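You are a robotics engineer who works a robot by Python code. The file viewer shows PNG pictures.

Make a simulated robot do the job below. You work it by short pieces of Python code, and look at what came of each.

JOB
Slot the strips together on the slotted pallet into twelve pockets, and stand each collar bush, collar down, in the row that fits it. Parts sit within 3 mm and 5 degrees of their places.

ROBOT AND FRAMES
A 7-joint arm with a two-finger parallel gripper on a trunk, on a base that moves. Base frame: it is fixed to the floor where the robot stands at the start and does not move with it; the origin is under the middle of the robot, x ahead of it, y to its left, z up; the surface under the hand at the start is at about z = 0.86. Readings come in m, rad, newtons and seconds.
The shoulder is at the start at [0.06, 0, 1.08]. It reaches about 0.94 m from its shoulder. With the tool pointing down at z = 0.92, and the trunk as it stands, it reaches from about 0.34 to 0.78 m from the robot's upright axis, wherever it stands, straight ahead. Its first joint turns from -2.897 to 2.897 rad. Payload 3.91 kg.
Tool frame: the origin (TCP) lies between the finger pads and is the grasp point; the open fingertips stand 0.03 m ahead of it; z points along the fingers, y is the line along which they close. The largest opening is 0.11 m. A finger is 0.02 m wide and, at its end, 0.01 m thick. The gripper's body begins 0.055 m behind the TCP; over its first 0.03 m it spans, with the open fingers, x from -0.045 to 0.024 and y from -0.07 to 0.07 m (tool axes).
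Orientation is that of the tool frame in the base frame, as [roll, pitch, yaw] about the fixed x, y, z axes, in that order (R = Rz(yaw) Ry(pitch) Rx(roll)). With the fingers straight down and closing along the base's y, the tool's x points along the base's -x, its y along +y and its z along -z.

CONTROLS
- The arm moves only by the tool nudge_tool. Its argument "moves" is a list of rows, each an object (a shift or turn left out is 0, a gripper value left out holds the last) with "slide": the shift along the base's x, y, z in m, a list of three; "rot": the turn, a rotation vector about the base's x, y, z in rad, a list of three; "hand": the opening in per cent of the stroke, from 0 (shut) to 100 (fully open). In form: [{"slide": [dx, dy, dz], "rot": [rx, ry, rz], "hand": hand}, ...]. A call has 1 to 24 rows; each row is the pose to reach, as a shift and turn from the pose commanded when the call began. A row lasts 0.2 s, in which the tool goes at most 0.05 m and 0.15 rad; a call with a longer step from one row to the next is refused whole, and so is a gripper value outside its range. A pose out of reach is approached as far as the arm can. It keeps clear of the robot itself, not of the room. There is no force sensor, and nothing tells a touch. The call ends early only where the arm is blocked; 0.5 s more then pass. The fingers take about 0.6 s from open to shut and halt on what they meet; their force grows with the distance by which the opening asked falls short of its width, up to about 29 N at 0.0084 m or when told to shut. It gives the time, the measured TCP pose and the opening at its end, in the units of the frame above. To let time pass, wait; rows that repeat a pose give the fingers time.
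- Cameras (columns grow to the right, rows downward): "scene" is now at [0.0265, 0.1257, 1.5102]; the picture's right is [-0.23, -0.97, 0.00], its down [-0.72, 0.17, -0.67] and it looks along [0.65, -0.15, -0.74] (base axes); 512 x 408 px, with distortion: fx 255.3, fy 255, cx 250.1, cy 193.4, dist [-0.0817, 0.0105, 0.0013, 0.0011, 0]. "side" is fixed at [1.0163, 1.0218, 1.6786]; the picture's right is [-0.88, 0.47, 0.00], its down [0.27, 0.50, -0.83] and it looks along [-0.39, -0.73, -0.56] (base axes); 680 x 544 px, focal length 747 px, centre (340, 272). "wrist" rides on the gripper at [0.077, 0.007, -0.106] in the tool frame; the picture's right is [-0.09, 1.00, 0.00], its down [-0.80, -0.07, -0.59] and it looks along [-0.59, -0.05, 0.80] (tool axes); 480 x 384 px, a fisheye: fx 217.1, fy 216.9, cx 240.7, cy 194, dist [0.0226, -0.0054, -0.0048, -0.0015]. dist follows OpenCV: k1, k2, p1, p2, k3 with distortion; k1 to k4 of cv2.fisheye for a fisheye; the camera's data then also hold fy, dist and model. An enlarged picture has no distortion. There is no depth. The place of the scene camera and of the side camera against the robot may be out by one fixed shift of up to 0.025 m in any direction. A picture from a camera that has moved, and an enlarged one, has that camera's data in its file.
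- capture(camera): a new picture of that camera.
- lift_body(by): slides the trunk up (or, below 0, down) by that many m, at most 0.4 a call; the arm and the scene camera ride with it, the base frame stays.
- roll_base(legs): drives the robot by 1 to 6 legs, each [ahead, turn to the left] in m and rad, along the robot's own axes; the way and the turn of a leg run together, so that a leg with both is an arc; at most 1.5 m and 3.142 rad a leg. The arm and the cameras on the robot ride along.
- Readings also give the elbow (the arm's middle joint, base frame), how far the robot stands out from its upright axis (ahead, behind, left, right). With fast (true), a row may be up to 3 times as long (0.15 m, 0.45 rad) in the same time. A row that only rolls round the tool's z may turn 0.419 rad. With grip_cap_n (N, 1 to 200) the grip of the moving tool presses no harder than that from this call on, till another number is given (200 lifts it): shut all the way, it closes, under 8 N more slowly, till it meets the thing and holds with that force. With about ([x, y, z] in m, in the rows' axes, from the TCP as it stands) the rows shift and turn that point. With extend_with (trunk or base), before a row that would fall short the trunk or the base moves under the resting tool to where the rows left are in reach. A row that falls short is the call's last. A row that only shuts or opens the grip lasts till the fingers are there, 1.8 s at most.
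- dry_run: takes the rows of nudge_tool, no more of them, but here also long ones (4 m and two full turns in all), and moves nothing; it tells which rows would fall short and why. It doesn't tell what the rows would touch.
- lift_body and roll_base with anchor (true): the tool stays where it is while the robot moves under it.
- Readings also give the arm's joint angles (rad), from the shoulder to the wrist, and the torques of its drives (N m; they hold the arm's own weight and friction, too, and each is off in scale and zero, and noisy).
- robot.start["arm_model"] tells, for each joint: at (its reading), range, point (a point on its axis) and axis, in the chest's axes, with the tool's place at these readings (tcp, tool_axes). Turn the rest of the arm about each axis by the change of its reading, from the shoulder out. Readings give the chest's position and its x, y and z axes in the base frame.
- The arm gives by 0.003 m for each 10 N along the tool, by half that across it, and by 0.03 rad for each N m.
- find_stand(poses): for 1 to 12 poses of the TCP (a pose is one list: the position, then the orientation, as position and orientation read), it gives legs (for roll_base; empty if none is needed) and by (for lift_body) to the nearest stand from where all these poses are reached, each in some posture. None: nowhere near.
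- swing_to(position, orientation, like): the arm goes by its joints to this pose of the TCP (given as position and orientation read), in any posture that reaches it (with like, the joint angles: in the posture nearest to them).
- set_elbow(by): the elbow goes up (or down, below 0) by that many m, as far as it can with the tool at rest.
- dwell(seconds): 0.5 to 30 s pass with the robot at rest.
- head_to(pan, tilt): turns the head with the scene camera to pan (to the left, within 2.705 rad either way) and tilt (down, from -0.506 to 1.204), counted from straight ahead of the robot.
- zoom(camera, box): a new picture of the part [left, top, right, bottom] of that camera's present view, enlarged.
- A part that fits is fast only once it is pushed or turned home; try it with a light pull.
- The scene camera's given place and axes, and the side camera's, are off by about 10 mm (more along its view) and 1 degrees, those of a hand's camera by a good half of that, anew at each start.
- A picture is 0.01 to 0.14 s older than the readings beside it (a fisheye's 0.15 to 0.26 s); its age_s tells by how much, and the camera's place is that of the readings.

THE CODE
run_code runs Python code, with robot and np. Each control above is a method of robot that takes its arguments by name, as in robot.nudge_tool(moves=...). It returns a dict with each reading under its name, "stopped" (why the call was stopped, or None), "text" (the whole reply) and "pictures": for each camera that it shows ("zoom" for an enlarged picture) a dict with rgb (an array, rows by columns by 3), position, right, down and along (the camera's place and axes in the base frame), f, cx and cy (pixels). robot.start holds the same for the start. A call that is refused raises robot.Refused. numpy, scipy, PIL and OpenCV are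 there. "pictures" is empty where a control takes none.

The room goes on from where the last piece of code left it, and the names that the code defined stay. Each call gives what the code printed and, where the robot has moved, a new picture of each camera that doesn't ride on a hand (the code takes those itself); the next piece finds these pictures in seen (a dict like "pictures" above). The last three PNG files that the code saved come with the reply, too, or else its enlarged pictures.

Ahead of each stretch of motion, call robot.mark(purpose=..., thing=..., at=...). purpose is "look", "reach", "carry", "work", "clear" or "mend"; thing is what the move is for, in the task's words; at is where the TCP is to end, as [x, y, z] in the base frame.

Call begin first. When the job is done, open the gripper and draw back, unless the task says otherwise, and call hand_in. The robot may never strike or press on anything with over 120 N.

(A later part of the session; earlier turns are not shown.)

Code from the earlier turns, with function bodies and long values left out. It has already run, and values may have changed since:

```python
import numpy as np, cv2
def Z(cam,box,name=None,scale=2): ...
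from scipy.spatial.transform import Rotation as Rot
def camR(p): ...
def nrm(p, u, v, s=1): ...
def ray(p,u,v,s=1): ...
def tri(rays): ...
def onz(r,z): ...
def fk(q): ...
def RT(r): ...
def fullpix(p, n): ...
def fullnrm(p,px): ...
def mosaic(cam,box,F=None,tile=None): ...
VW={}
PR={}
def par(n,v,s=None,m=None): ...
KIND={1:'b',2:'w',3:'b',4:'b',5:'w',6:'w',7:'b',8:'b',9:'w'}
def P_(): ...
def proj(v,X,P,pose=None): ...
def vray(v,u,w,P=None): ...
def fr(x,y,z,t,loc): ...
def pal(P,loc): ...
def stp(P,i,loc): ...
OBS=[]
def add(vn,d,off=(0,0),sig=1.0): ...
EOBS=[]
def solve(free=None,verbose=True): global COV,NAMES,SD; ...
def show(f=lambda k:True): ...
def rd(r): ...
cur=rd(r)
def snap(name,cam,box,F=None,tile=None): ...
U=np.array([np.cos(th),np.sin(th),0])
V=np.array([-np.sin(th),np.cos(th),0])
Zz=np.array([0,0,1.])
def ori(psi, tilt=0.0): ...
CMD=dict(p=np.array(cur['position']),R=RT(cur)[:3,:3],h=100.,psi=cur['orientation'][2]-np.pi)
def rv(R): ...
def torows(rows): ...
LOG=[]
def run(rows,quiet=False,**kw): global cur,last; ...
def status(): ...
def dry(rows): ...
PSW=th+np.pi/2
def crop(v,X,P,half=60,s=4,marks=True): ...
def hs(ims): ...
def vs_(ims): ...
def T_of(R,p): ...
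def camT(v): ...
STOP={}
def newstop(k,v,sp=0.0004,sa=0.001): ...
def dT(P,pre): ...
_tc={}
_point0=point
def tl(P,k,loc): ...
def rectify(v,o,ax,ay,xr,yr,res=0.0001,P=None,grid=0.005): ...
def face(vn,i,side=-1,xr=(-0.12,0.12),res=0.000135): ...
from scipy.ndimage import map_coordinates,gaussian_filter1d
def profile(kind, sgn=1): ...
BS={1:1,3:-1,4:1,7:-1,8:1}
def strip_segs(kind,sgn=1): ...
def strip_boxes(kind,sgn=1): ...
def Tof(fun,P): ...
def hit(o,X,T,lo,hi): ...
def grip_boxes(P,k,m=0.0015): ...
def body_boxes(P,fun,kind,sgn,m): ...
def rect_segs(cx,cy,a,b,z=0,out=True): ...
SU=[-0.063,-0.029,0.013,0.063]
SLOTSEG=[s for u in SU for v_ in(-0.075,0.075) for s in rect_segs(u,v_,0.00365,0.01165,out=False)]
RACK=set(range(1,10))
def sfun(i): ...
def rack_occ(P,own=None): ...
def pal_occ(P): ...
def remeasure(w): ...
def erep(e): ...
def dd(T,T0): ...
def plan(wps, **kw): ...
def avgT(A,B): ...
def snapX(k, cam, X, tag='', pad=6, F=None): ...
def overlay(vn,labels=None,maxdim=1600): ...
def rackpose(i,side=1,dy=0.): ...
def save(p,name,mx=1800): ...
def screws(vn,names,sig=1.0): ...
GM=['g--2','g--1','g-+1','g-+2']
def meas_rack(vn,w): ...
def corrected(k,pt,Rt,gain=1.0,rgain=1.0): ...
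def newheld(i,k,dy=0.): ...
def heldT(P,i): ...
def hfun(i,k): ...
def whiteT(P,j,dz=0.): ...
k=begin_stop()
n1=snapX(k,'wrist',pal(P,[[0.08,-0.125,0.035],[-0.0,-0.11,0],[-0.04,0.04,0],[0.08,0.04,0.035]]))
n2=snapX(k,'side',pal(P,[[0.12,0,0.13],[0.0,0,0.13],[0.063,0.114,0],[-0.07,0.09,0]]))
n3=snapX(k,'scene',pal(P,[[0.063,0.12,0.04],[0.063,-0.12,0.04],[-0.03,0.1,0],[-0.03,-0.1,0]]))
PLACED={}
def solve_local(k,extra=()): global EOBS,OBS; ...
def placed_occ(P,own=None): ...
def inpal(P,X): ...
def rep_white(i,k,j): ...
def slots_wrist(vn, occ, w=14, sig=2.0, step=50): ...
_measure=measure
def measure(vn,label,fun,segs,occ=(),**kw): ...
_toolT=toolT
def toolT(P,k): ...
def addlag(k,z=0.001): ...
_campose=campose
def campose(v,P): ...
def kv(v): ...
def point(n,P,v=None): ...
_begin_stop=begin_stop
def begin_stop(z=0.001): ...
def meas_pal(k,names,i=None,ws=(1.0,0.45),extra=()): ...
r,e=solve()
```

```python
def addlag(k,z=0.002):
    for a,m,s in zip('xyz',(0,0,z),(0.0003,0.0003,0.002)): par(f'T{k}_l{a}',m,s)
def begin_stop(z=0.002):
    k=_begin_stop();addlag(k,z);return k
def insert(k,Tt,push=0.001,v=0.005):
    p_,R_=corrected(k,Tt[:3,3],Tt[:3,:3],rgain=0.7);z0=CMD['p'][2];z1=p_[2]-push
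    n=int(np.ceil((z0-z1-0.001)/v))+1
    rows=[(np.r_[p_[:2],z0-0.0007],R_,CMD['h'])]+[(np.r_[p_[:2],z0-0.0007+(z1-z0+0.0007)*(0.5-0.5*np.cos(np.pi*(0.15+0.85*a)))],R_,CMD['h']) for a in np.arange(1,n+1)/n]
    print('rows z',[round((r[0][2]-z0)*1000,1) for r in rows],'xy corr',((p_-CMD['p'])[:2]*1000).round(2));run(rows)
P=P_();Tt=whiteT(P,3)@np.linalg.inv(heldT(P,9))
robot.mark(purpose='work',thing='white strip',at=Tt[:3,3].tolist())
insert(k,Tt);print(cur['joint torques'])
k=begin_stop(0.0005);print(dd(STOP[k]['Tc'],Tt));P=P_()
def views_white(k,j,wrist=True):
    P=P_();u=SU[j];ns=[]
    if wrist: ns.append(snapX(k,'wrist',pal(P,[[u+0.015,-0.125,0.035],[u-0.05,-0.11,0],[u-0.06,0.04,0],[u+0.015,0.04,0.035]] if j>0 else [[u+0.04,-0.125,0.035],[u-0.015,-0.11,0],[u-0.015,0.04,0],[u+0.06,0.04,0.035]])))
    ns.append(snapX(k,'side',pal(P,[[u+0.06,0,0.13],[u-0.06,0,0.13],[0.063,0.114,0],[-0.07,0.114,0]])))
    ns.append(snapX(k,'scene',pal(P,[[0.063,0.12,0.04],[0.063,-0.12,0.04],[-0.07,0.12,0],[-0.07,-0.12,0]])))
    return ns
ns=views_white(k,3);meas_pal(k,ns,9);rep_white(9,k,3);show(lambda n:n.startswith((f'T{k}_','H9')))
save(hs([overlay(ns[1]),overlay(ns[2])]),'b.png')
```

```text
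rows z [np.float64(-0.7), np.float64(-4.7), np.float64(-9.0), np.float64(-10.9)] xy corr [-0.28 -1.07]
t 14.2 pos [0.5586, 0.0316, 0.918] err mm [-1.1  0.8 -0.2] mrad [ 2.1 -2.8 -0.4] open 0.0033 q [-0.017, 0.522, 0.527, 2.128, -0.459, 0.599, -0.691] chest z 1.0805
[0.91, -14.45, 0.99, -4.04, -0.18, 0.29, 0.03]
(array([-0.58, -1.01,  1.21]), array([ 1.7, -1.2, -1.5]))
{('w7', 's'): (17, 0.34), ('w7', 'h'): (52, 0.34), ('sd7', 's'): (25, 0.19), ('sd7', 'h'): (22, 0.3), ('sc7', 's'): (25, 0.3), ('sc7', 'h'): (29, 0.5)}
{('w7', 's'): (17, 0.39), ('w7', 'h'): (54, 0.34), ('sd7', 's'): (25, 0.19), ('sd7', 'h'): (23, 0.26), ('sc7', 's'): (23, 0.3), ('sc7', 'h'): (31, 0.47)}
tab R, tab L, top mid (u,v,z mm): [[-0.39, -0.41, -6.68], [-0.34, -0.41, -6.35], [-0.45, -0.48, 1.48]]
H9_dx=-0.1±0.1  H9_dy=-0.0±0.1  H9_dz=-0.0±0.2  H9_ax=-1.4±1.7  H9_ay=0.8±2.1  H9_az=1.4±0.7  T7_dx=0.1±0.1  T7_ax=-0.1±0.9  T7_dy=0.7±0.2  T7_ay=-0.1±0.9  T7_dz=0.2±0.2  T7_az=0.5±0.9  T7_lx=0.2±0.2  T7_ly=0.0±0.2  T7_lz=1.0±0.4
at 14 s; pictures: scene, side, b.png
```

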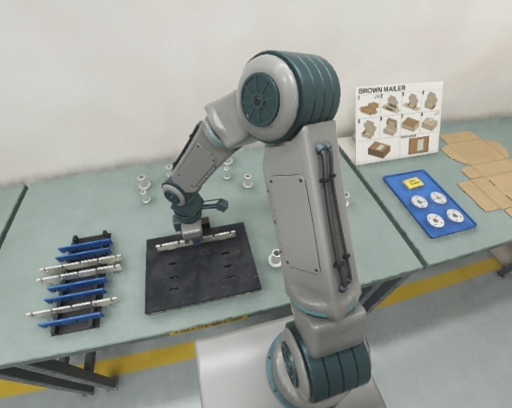

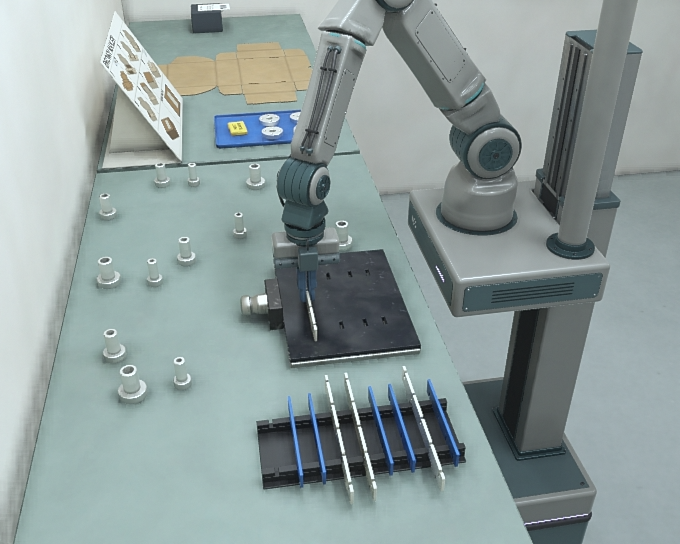

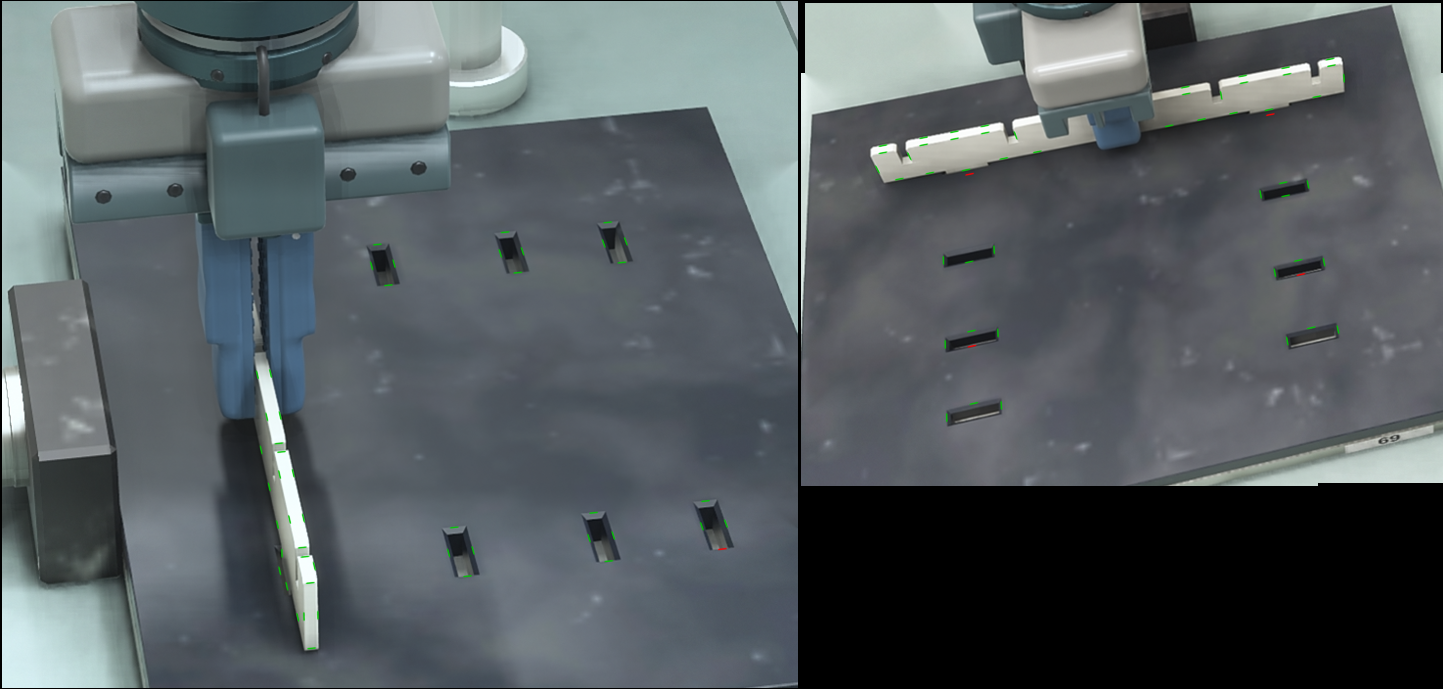

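```python
print([l[1]['joint torques'] for l in LOG[-2:]])
p_=CMD['p']+0.0003*U+0.0003*V
run([(p_-[0,0,0.002],CMD['R'],0.),(p_-[0,0,0.0035],CMD['R'],0.)]);print(cur['joint torques'])
k=begin_stop(0.0005);print(dd(STOP[k]['Tc'],Tt))
ns=views_white(k,3);meas_pal(k,ns,9);rep_white(9,k,3);show(lambda n:n.startswith((f'T{k}_','H9')))
save(hs([overlay(ns[1]),overlay(ns[2])]),'b.png')
```

```text
[[0.26, -15.27, 2.36, -5.43, 0.01, 0.03, 0.05], [0.91, -14.45, 0.99, -4.04, -0.18, 0.29, 0.03]]
t 14.8 pos [0.5587, 0.031, 0.9171] err mm [-1.4  0.   2.4] mrad [ 0.5 -1.3  0.6] open 0.0033 q [-0.019, 0.527, 0.525, 2.124, -0.461, 0.599, -0.691] chest z 1.0803
[0.18, -11.16, 0.69, -4.18, -0.33, -0.18, 0.06]
(array([-0.42, -1.37,  0.11]), array([ 0.7,  0.6, -0.5]))
{('w8', 's'): (17, 0.29), ('w8', 'h'): (53, 0.36), ('sd8', 's'): (25, 0.19), ('sd8', 'h'): (22, 0.33), ('sc8', 's'): (24, 0.27), ('sc8', 'h'): (30, 0.5)}
{('w8', 's'): (17, 0.28), ('w8', 'h'): (54, 0.36), ('sd8', 's'): (25, 0.19), ('sd8', 'h'): (23, 0.41), ('sc8', 's'): (24, 0.27), ('sc8', 'h'): (29, 0.54)}
tab R, tab L, top mid (u,v,z mm): [[-0.48, -0.48, -7.63], [-0.39, -0.48, -7.41], [-0.48, -0.53, 0.48]]
H9_dx=0.0±0.1  H9_dy=-0.1±0.1  H9_dz=-0.1±0.2  H9_ax=-0.8±1.7  H9_ay=0.7±2.1  H9_az=0.3±0.7  T8_dx=-0.2±0.1  T8_ax=0.0±0.9  T8_dy=1.0±0.2  T8_ay=-0.3±0.9  T8_dz=0.3±0.2  T8_az=0.4±0.9  T8_lx=0.2±0.2  T8_ly=0.1±0.2  T8_lz=0.3±0.4
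at 15 s; pictures: scene, side, b.png
```

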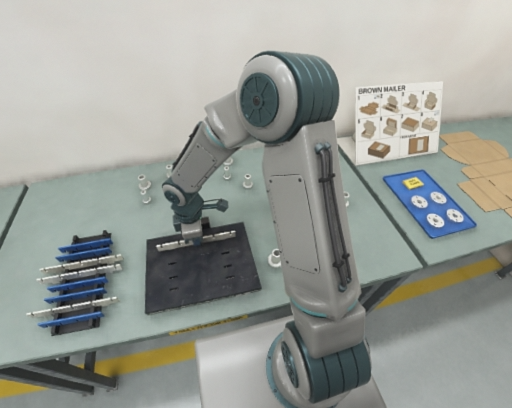

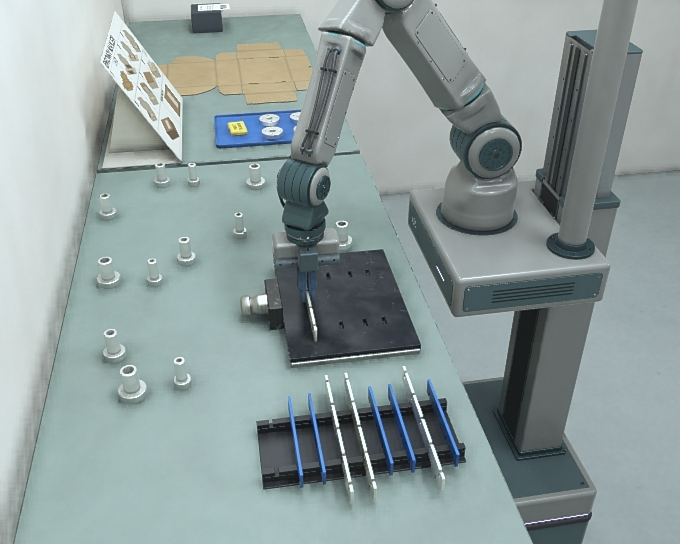

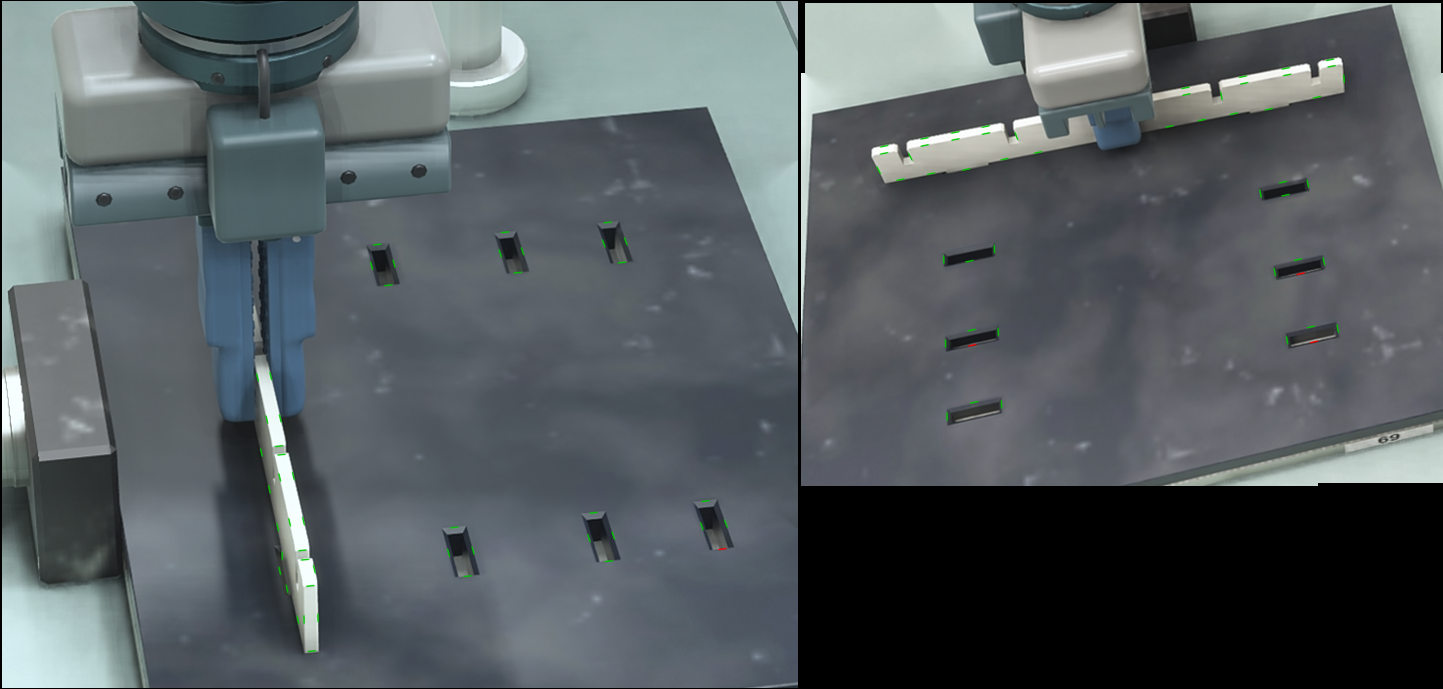

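```python
def place_model(i,kind,u,v_,yaw,sg):
    for a,m,s in (('u',u,0.0006),('v',v_,0.0006),('z',0.025,0.002),('rx',0,0.01),('ry',0,0.03),('rz',0,0.004)): par(f'Q{i}_{a}',m,s)
    R0=Rot.from_euler('z',yaw).as_matrix()
    def f(P,loc):
        R=R0@Rot.from_rotvec([P[f'Q{i}_rx'],P[f'Q{i}_ry'],P[f'Q{i}_rz']]).as_matrix()
        return pal(P,np.atleast_2d(loc)@R.T+[P[f'Q{i}_u'],P[f'Q{i}_v'],P[f'Q{i}_z']])
    PLACED[i]=(f,kind,sg)
def release(thing,h=18,unload=0.0025):
    p_=CMD['p']+[0,0,unload];robot.mark(purpose='clear',thing=thing,at=p_.tolist())
    run(([(p_,CMD['R'],CMD['h'])] if unload else [])+[(p_,CMD['R'],float(h))])
FF_R=np.array([0.001,0.0004,0.0005])
def to_rack(i,side=1,dy=0.,ff=FF_R,ztr=0.975,via=None):
    g,Rg=rackpose(i,side,dy);robot.mark(purpose='reach',thing='white strip' if KIND[i]=='w' else 'blue strip',at=g.tolist())
    p0=CMD['p'];rows=plan([dict(p=np.r_[p0[:2],0.942],v=0.025,b=0),dict(p=np.r_[p0[:2],ztr],b=0.03),dict(p=np.r_[(g+ff)[:2],ztr-0.005],R=Rg,b=0.028),dict(p=g+ff,v=0.018)],vend=0.003)
    print(len(rows));run(rows);return g,Rg
def meas_grasp(i,g,Rg,side=1):
    k=begin_stop();P=P_();L=0.114 if KIND[i]=='w' else 0.08
    n1=snapX(k,'wrist',stp(P,i,[[-0.04,-side*L,0],[0.04,-side*L,0],[-0.04,side*0.04,0],[0.04,side*0.04,0]]))
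    n2=snapX(k,'side',stp(P,i,[[-0.055,0,0.09],[0.055,0,0.09],[0.03,L,-0.03]]))
    for w in (10,4):
        P=P_();gb=grip_boxes(P,k,0.003)
        for j in RACK: measure(n1,f'k{j}',sfun(j),strip_segs(KIND[j],BS.get(j,1)),gb+rack_occ(P,j),w=w,step=80,thr=5,sig=2.)
        screws(n2,GM if side==1 else ['g+-2','g+-1','g++1','g++2']);solve_local(k)
    P=P_();F=toolT(P,k);e=F[:3,3]-g
    print('grasp err u,v,z',np.round([e@U*1000,e@V*1000,e[2]*1000],2),'rot',dd(F,T_of(Rg,g))[1],'fit-cmd',dd(F,STOP[k]['cmd'])[0],'lag',round(P[f'T{k}_lz']*1000,1))
    save(hs([overlay(n1,maxdim=950),VW[n2]['rgb']]),'a.png');return k
release('white strip');place_model(9,'w',SU[3],0,0,1)
g,Rg=to_rack(6);k=meas_grasp(6,g,Rg)
n3=snapX(k,'side',pal(P,[[0.09,-0.12,0.03],[-0.07,-0.12,0.0],[0.09,0.12,0],[-0.07,0.12,0]]),'p');save(VW[n3],'b.png')
```

```text
t 15.5 pos [0.5596, 0.0302, 0.9176] err mm [-0.5 -0.8  0.4] mrad [ 2.7 -0.9 -1.4] open 0.0195 q [-0.016, 0.525, 0.525, 2.126, -0.459, 0.6, -0.695] chest z 1.0805
14
t 18.8 pos [0.6597, 0.3458, 0.9106] err mm [-1.9 -0.8 -0.1] mrad [ 2.7 -1.5  1.8] open 0.0195 q [-0.661, 0.988, 0.518, 1.23, -0.497, 1.045, -0.333] chest z 1.0804
{('w9', 'k'): (138, 1.3)}
{('w9', 'k'): (152, 0.75)}
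grasp err u,v,z [ 0.17 -0.18 -0.33] rot [ 2. -2.  1.] fit-cmd [-0.89 -0.62 -0.83] lag 1.2
at 19 s; pictures: scene, side, a.png, b.png
```

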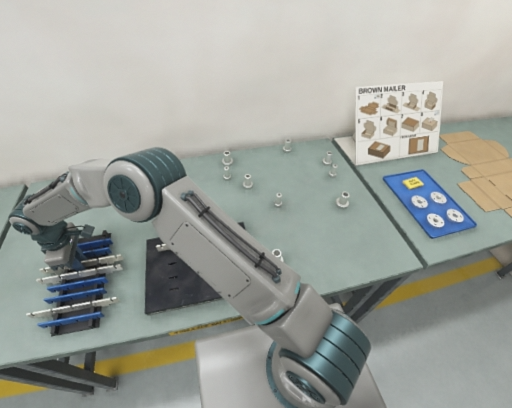

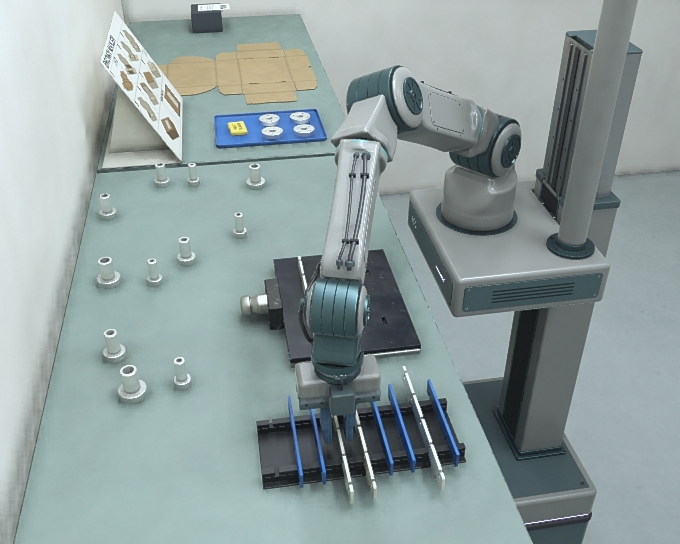

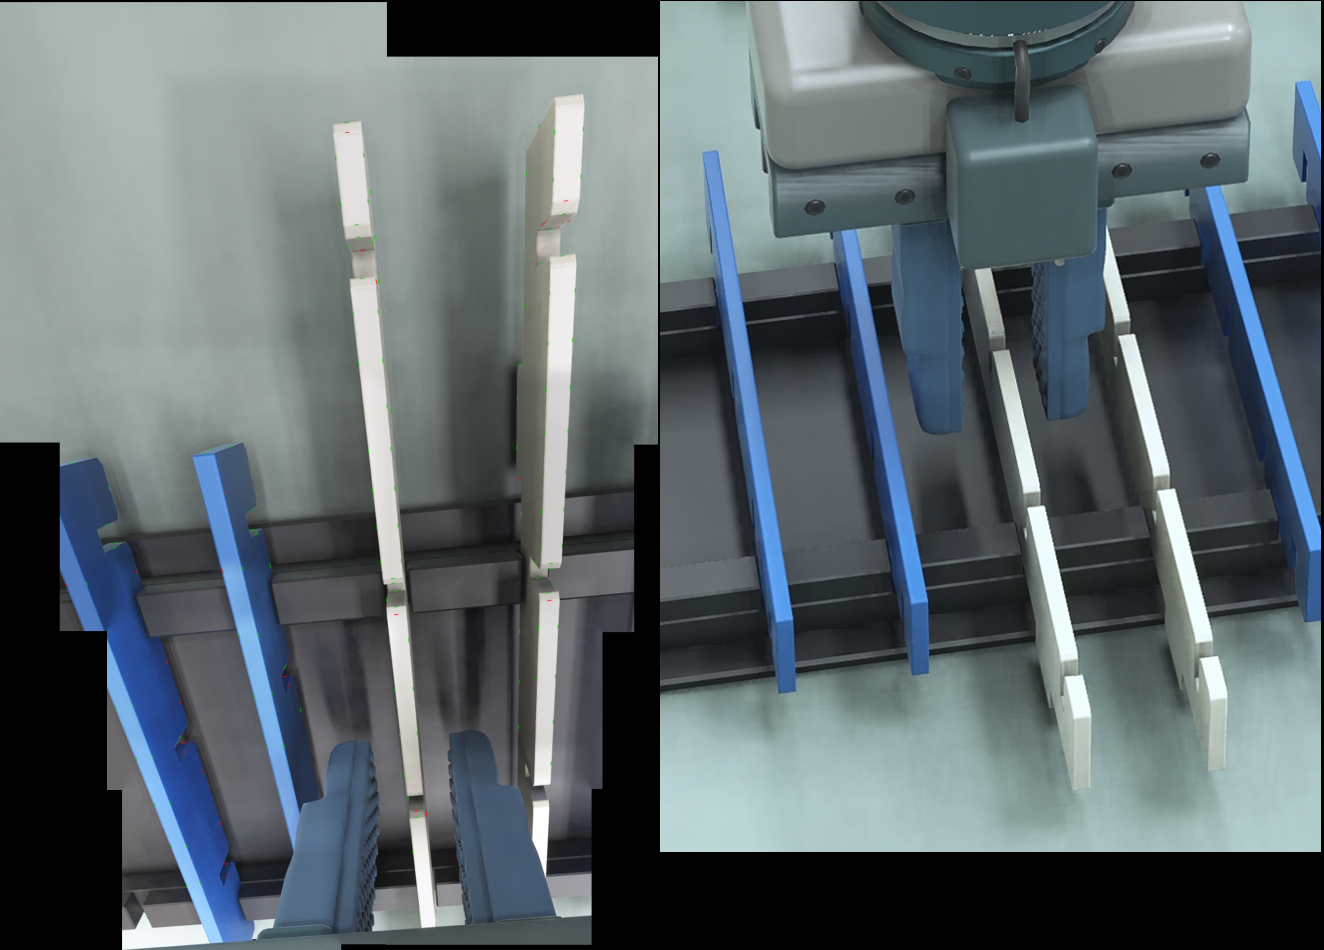

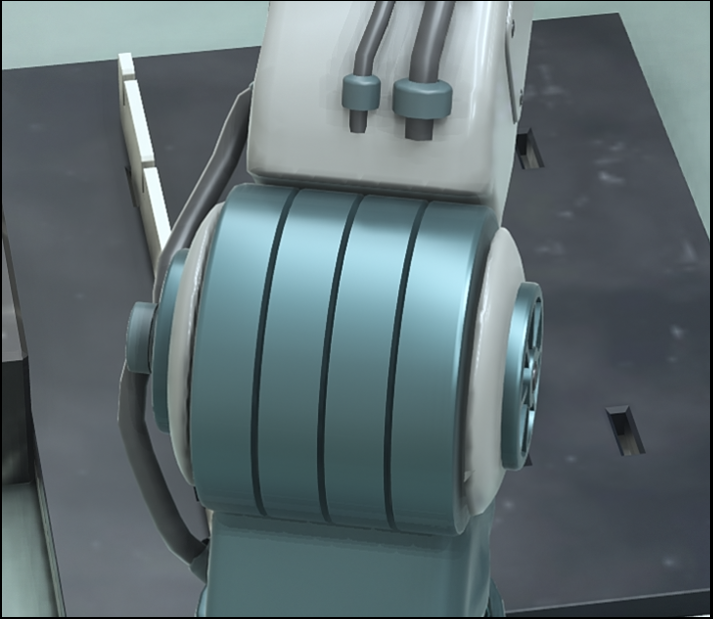

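```python
def close_on(k,g,Rg,tol=0.0005):
    F=toolT(P_(),k);e=(g-F[:3,3])@U;rows=[]
    p_=CMD['p']+(e*U if abs(e)>tol else 0)
    if abs(e)>tol: rows.append((p_,CMD['R'],CMD['h']))
    run(rows+[(p_,CMD['R'],0.)])
    assert 0.002<cur['opening']<0.005,cur['opening']
def carry(i,Tt,hover,ff,lift=0.065,app=0.045):
    robot.mark(purpose='carry',thing='white strip' if KIND[i]=='w' else 'blue strip',at=Tt[:3,3].tolist())
    ph=Tt[:3,3]+[0,0,hover]+ff;p0=CMD['p']
    rows=plan([dict(p=p0+[0,0,0.016],v=0.016,b=0),dict(p=p0+[0,0,lift],b=0.022),dict(p=ph+[0,0,app],R=Tt[:3,:3],b=0.022),dict(p=ph,v=0.016)],vend=0.002);print(len(rows));run(rows)
def hover_white(i,j):
    k=begin_stop();ns=views_white(k,j);meas_pal(k,ns,i,ws=(1.2,0.6,0.4),extra=tuple(f'Q{q}_' for q in PLACED));rep_white(i,k,j)
    print('fit-cmd',*dd(toolT(P_(),k),STOP[k]['cmd']));show(lambda n:n.startswith((f'T{k}_l',f'H{i}','Q')))
    save(hs([overlay(ns[0],maxdim=900),overlay(ns[1])]),'a.png');save(overlay(ns[2]),'b.png');return k
close_on(k,g,Rg);newheld(6,k);P=P_()
Tt=whiteT(P,2)@np.linalg.inv(heldT(P,6));carry(6,Tt,0.012,-0.0008*V+[0,0,0.001])
k=hover_white(6,2)
```

```text
t 19.3 pos [0.6602, 0.346, 0.9104] err mm [-1.4 -0.6 -0.3] mrad [ 2.7 -1.5  1.8] open 0.0035 q [-0.661, 0.988, 0.517, 1.229, -0.499, 1.045, -0.333] chest z 1.0804
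14
t 22.6 pos [0.5096, 0.0462, 0.9303] err mm [-2.5 -0.7  0.1] mrad [ 2.7 -1.5  0.8] open 0.0035 q [-0.026, 0.421, 0.565, 2.267, -0.429, 0.553, -0.641] chest z 1.0809
{('w10', 's'): (10, 0.28), ('w10', 'h'): (53, 0.37), ('sd10', 's'): (20, 0.24), ('sd10', 'h'): (24, 0.43), ('sd10', 'p'): (37, 0.31), ('sc10', 's'): (18, 0.3), ('sc10', 'h'): (36, 0.51), ('sc10', 'p'): (13, 0.58)}
{('w10', 's'): (14, 0.28), ('w10', 'h'): (54, 0.33), ('w10', 'p'): (1, 0.16), ('sd10', 's'): (20, 0.24), ('sd10', 'h'): (24, 0.41), ('sd10', 'p'): (33, 0.24), ('sc10', 's'): (20, 0.24), ('sc10', 'h'): (37, 0.42), ('sc10', 'p'): (13, 0.37)}
{('w10', 's'): (14, 0.28), ('w10', 'h'): (54, 0.33), ('w10', 'p'): (1, 0.17), ('sd10', 's'): (20, 0.24), ('sd10', 'h'): (24, 0.41), ('sd10', 'p'): (34, 0.25), ('sc10', 's'): (20, 0.22), ('sc10', 'h'): (36, 0.4), ('sc10', 'p'): (13, 0.37)}
tab R, tab L, top mid (u,v,z mm): [[-0.59, -1.11, 3.99], [-0.61, -1.11, 4.36], [-0.6, -1.19, 12.18]]
fit-cmd [-0.6   0.08 -0.67] [ 2.1 -2.5 -0.7]
Q9_u=62.6±0.1  Q9_v=-0.1±0.3  Q9_z=26.1±0.2  Q9_rx=-0.0±1.2  Q9_ry=-0.7±13.0  Q9_rz=-0.6±0.9  H6_dx=-0.0±0.1  H6_dy=-0.3±0.1  H6_dz=-0.2±0.2  H6_ax=-0.3±1.7  H6_ay=1.8±2.1  H6_az=0.8±0.7  T10_lx=0.3±0.2  T10_ly=0.1±0.2  T10_lz=0.7±0.5
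at 23 s; pictures: scene, side, a.png, b.png
```

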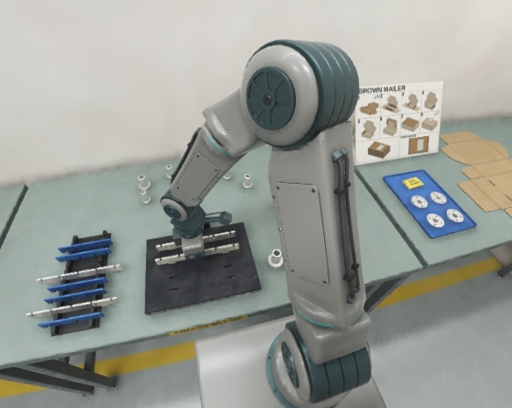

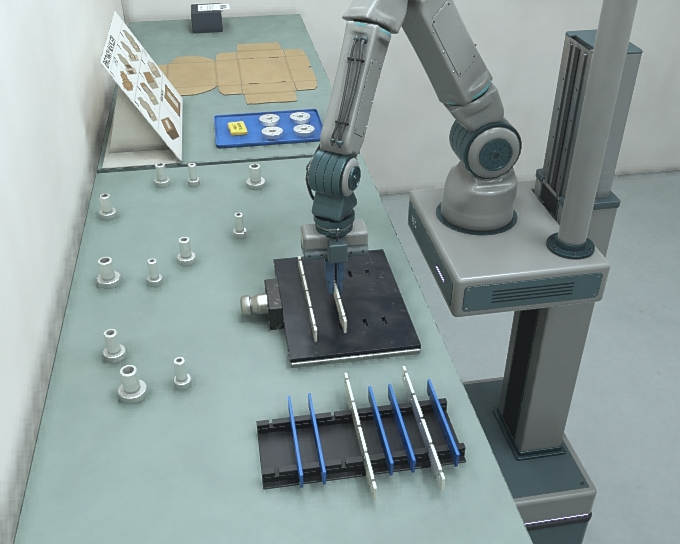

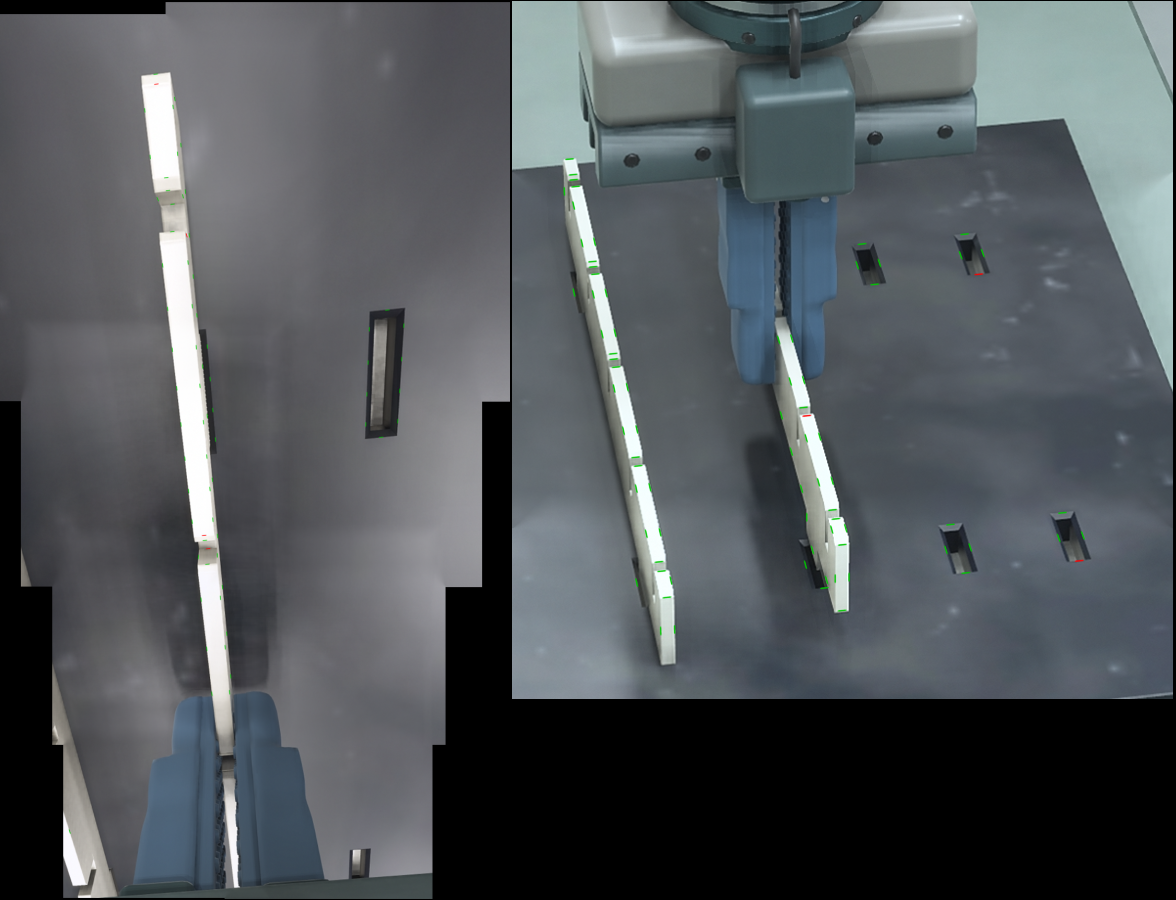

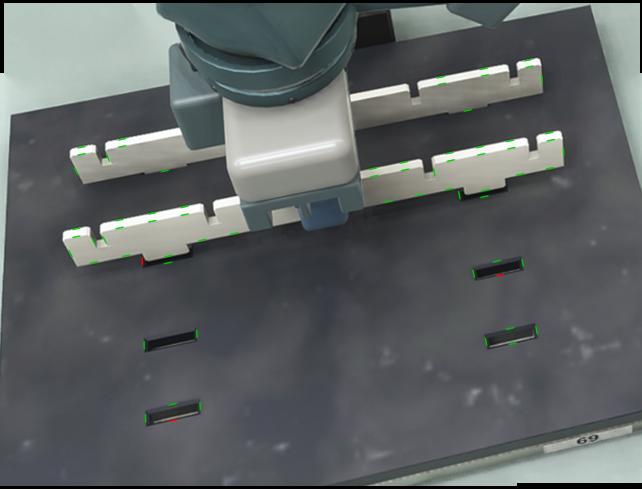

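```python
P=P_()
nx=snapX(k,'wrist',pal(P,[[0.075,-0.12,0.03],[0.04,-0.12,0.0],[0.075,0.0,0.03],[0.04,0.0,0]]),'x',F=1000)
meas_pal(k,[nx],6,ws=(1.0,0.5),extra=('Q9_',));show(lambda n:n.startswith((f'T{k}_l','Q')))
save(overlay(nx),'a.png')
P=P_();o=pal(P,[SU[3]-0.0004-0.002,0,0])[0]
save(vs_([rectify(VW[vn],o,-V,Zz,(0.04,0.12),(-0.008,0.032),0.00006,grid=0.002) for vn in (nx,f'sc{k}')]),'b.png')
```

```text
{('w10', 's'): (14, 0.41), ('w10', 'h'): (54, 0.35), ('w10', 'p'): (1, 0.1), ('sd10', 's'): (20, 0.24), ('sd10', 'h'): (24, 0.43), ('sd10', 'p'): (34, 0.31), ('sc10', 's'): (20, 0.3), ('sc10', 'h'): (36, 0.39), ('sc10', 'p'): (13, 0.17), ('w10x', 's'): (3, 0.52), ('w10x', 'p'): (44, 0.44)}
{('w10', 's'): (14, 0.41), ('w10', 'h'): (54, 0.35), ('w10', 'p'): (1, 0.14), ('sd10', 's'): (20, 0.24), ('sd10', 'h'): (24, 0.43), ('sd10', 'p'): (34, 0.32), ('sc10', 's'): (20, 0.31), ('sc10', 'h'): (36, 0.39), ('sc10', 'p'): (13, 0.18), ('w10x', 's'): (3, 0.52), ('w10x', 'p'): (46, 0.5)}
Q9_u=62.7±0.1  Q9_v=-0.3±0.1  Q9_z=25.9±0.1  Q9_rx=-0.2±1.2  Q9_ry=-0.4±10.9  Q9_rz=-0.1±0.7  T10_lx=0.2±0.1  T10_ly=0.2±0.2  T10_lz=0.7±0.3
at 23 s; pictures: a.png, b.png
```

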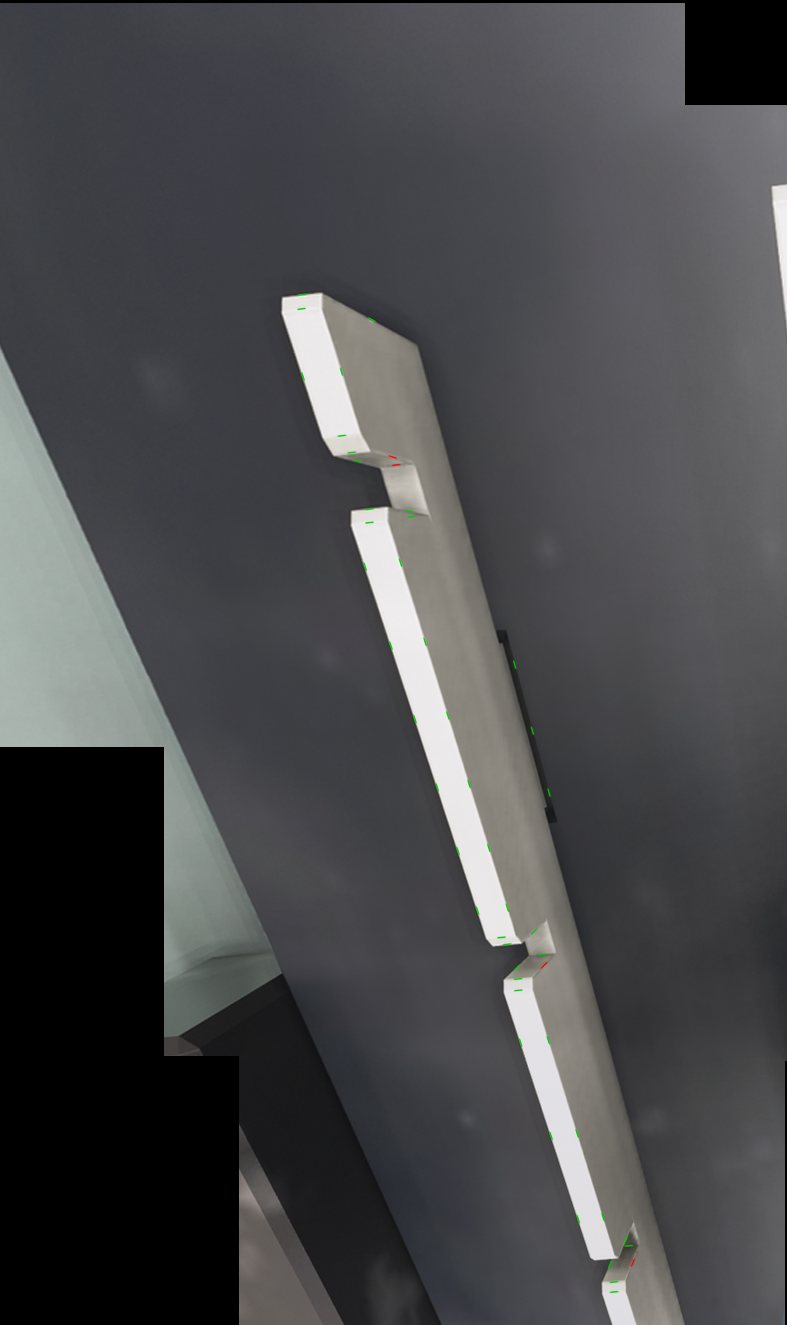

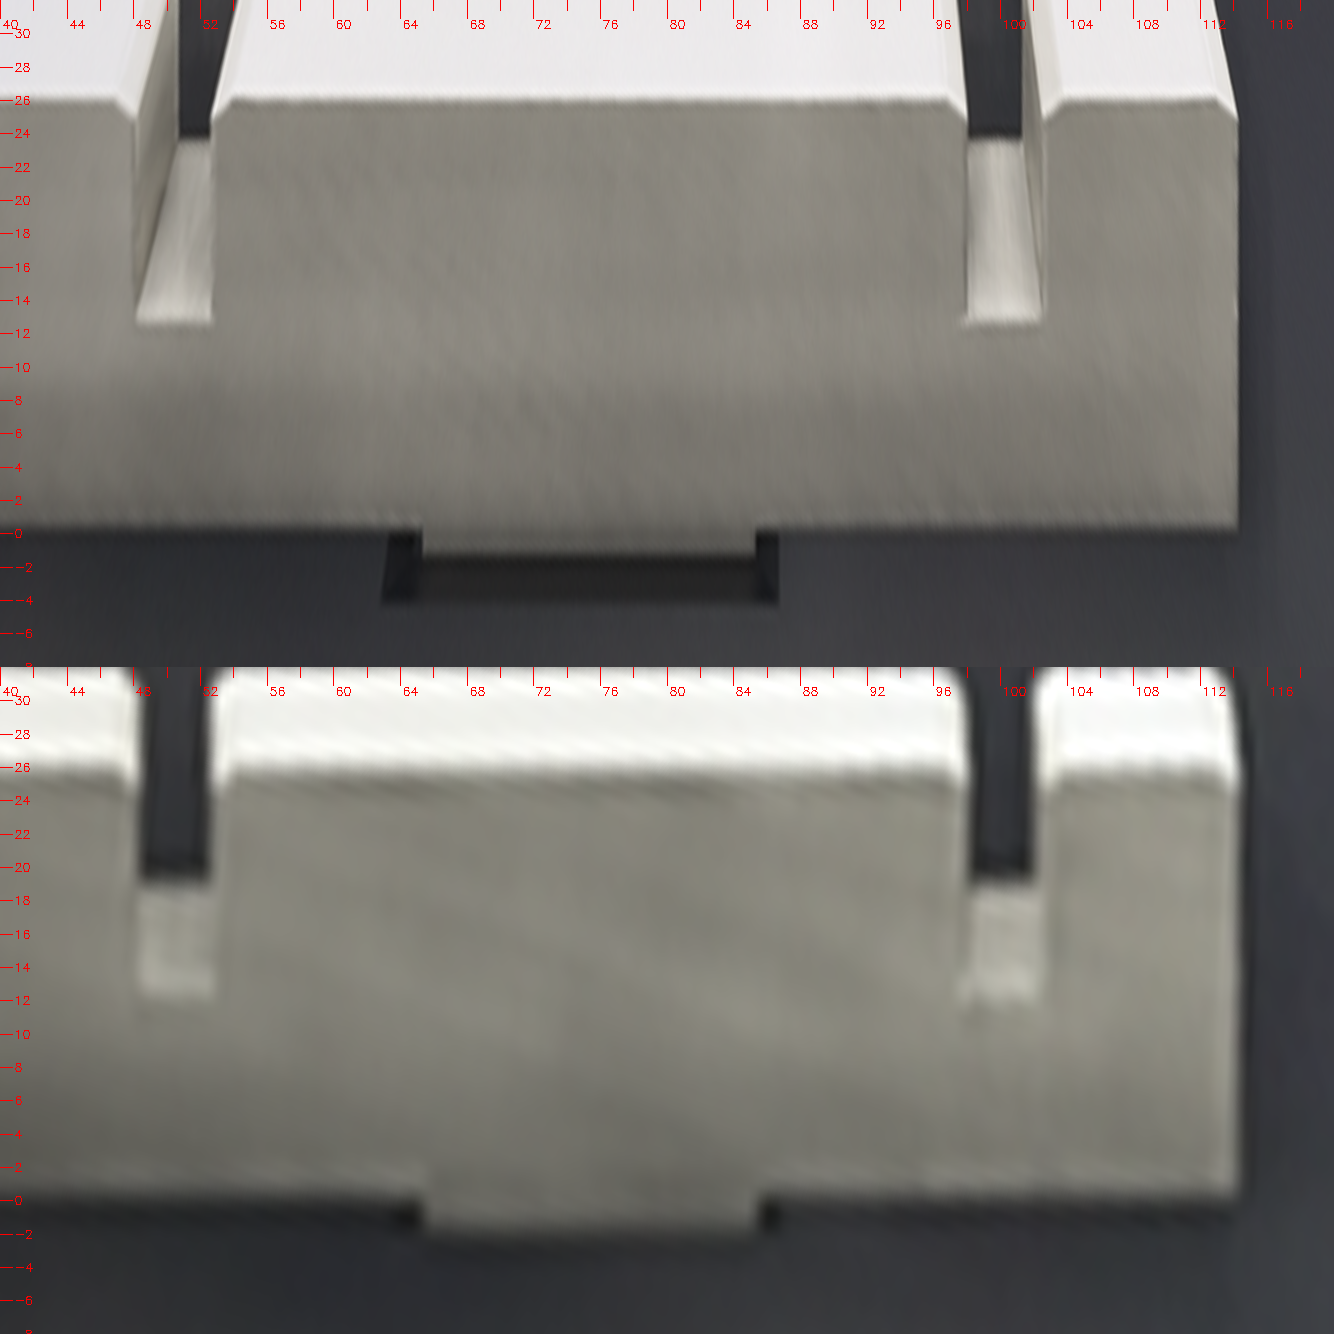

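```python
HG=0.0256;SEAT=0.0258
_profile=profile
def profile(kind,sgn=1):
    p=_profile(kind,sgn).copy();z=p[:,1]
    z[z<-0.02]-=HG-0.025
    if kind=='w': z[np.isclose(z,-0.013)]=-0.0132
    else: z[np.isclose(z,-0.012)]=-0.0124
    return p
def whiteT(P,j,dz=0.): return T_of(Rot.from_euler('z',P['pth']).as_matrix(),pal(P,[SU[j],0,SEAT+dz])[0])
def rep_white(i,k,j):
    P=P_();X=inpal(P,hfun(i,k)(P,[[0,-0.075,-HG-0.008],[0,0.075,-HG-0.008],[0,0,0]]))-[[SU[j],-0.075,0],[SU[j],0.075,0],[SU[j],0,SEAT]]
    print('tab R, tab L, top mid (u,v,z mm):',(X*1000).round(2).tolist());return X
EOBS[:]=[e for e in EOBS if VW[e[0]]['stop'] not in (6,7,8)]
remeasure(3);meas_rack('w4',4);meas_pal(k,[f'w{k}',f'sd{k}',f'sc{k}',nx],6,ws=(0.5,),extra=('Q9_',))
r,e=solve();erep(e);show(lambda n:n.startswith(('wrist','p','kz','Q','H6')));rep_white(6,k,2)
def do_insert_white(i,k,j):
    P=P_();Tt=whiteT(P,j)@np.linalg.inv(heldT(P,i));robot.mark(purpose='work',thing='white strip',at=Tt[:3,3].tolist())
    insert(k,Tt,push=0.0025);print(cur['joint torques'])
    k=begin_stop(0.0005);ns=views_white(k,j);meas_pal(k,ns,i);X=rep_white(i,k,j);show(lambda n:n.startswith((f'T{k}_l',f'H{i}')))
    save(hs([overlay(ns[1]),overlay(ns[2])]),'b.png');return k,X
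k,X=do_insert_white(6,k,2)
```

```text
{'sc0': 182, 'sd0': 272, 'w0': 94, 'sc1': 291, 'w1': 43, 'w2': 38, 'w3': 190}
{('w10', 's'): (14, 0.4), ('w10', 'h'): (54, 0.32), ('w10', 'p'): (1, 0.03), ('sd10', 's'): (20, 0.24), ('sd10', 'h'): (24, 0.33), ('sd10', 'p'): (33, 0.29), ('sc10', 's'): (20, 0.29), ('sc10', 'h'): (36, 0.42), ('sc10', 'p'): (14, 0.25), ('w10x', 's'): (3, 0.54), ('w10x', 'p'): (46, 0.46)}
  big sc0 NL [-0.9 -1.9]
  big w0 f++ [-6.4  0.6]
cost 204.89631005410777 n 2695
{('sc0', 'k'): (201, 0.21), ('sd0', 'k'): (297, 0.26), ('w0', 'k'): (90, 0.18), ('sc1', 'k'): (329, 0.21), ('w1', 'k'): (4, 0.86), ('w3', 'k'): (272, 0.3), ('w4', 'k'): (133, 0.43), ('w9', 'k'): (152, 0.64), ('sc0', 's'): (25, 0.14), ('sd0', 's'): (38, 0.13), ('w0', 's'): (23, 0.08), ('sc1', 's'): (32, 0.16), ('w1', 's'): (43, 0.17), ('w2', 's'): (26, 0.29), ('w2', 'k'): (12, 0.6), ('w10', 's'): (14, 0.35), ('w10', 'h'): (54, 0.31), ('w10', 'p'): (1, 0.0), ('sd10', 's'): (20, 0.23), ('sd10', 'h'): (24, 0.35), ('sd10', 'p'): (33, 0.26), ('sc10', 's'): (20, 0.22), ('sc10', 'h'): (36, 0.38), ('sc10', 'p'): (14, 0.23), ('w10x', 's'): (3, 0.37), ('w10x', 'p'): (46, 0.46)}
wrist_rx=-1.1±0.7  wrist_tx=-2.0±0.1  wrist_ry=16.8±0.6  wrist_ty=1.5±0.3  wrist_rz=9.2±0.7  wrist_tz=-13.6±0.5  px=500.0±0.2  py=51.6±0.2  pz=881.2±0.6  pth=-316.1±0.7  pa=109.5±0.1  pb=149.7±0.1  kzw=899.2±0.6  kzb=899.3±0.6  Q9_u=62.7±0.1  Q9_v=-0.3±0.1  Q9_z=26.0±0.1  Q9_rx=-0.0±1.3  Q9_ry=-0.6±10.7  Q9_rz=-0.0±0.8  H6_dx=0.0±0.1  H6_dy=-0.2±0.2  H6_dz=-0.1±0.6  H6_ax=0.6±1.8  H6_ay=1.0±2.1  H6_az=1.0±1.0
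tab R, tab L, top mid (u,v,z mm): [[-0.52, -1.01, 3.41], [-0.62, -1.02, 3.9], [-0.6, -1.12, 11.45]]
rows z [np.float64(-0.7), np.float64(-4.6), np.float64(-8.9), np.float64(-12.5), np.float64(-14.0)] xy corr [0.94 0.91]
t 23.7 pos [0.5116, 0.0466, 0.918] err mm [-1.4 -1.2  1.7] mrad [ 4.6 -2.8  1.2] open 0.0035 q [-0.052, 0.45, 0.538, 2.267, -0.461, 0.525, -0.614] chest z 1.081
[-0.41, -11.32, 1.32, -4.4, -0.07, -0.06, 0.07]
{('w11', 's'): (17, 0.38), ('w11', 'h'): (54, 0.27), ('sd11', 's'): (17, 0.22), ('sd11', 'h'): (23, 0.41), ('sd11', 'p'): (29, 0.27), ('sc11', 's'): (17, 0.21), ('sc11', 'h'): (36, 0.25), ('sc11', 'p'): (14, 0.34)}
{('w11', 's'): (17, 0.31), ('w11', 'h'): (54, 0.31), ('sd11', 's'): (17, 0.22), ('sd11', 'h'): (23, 0.32), ('sd11', 'p'): (28, 0.27), ('sc11', 's'): (17, 0.26), ('sc11', 'h'): (35, 0.27), ('sc11', 'p'): (14, 0.36)}
tab R, tab L, top mid (u,v,z mm): [[0.14, -0.31, -8.03], [0.12, -0.31, -7.84], [0.1, -0.35, -0.13]]
H6_dx=0.0±0.1  H6_dy=-0.2±0.1  H6_dz=-0.1±0.2  H6_ax=-0.9±1.7  H6_ay=0.7±2.1  H6_az=0.9±0.7  T11_lx=0.1±0.1  T11_ly=0.1±0.2  T11_lz=1.5±0.5
at 24 s; pictures: scene, side, b.png
```

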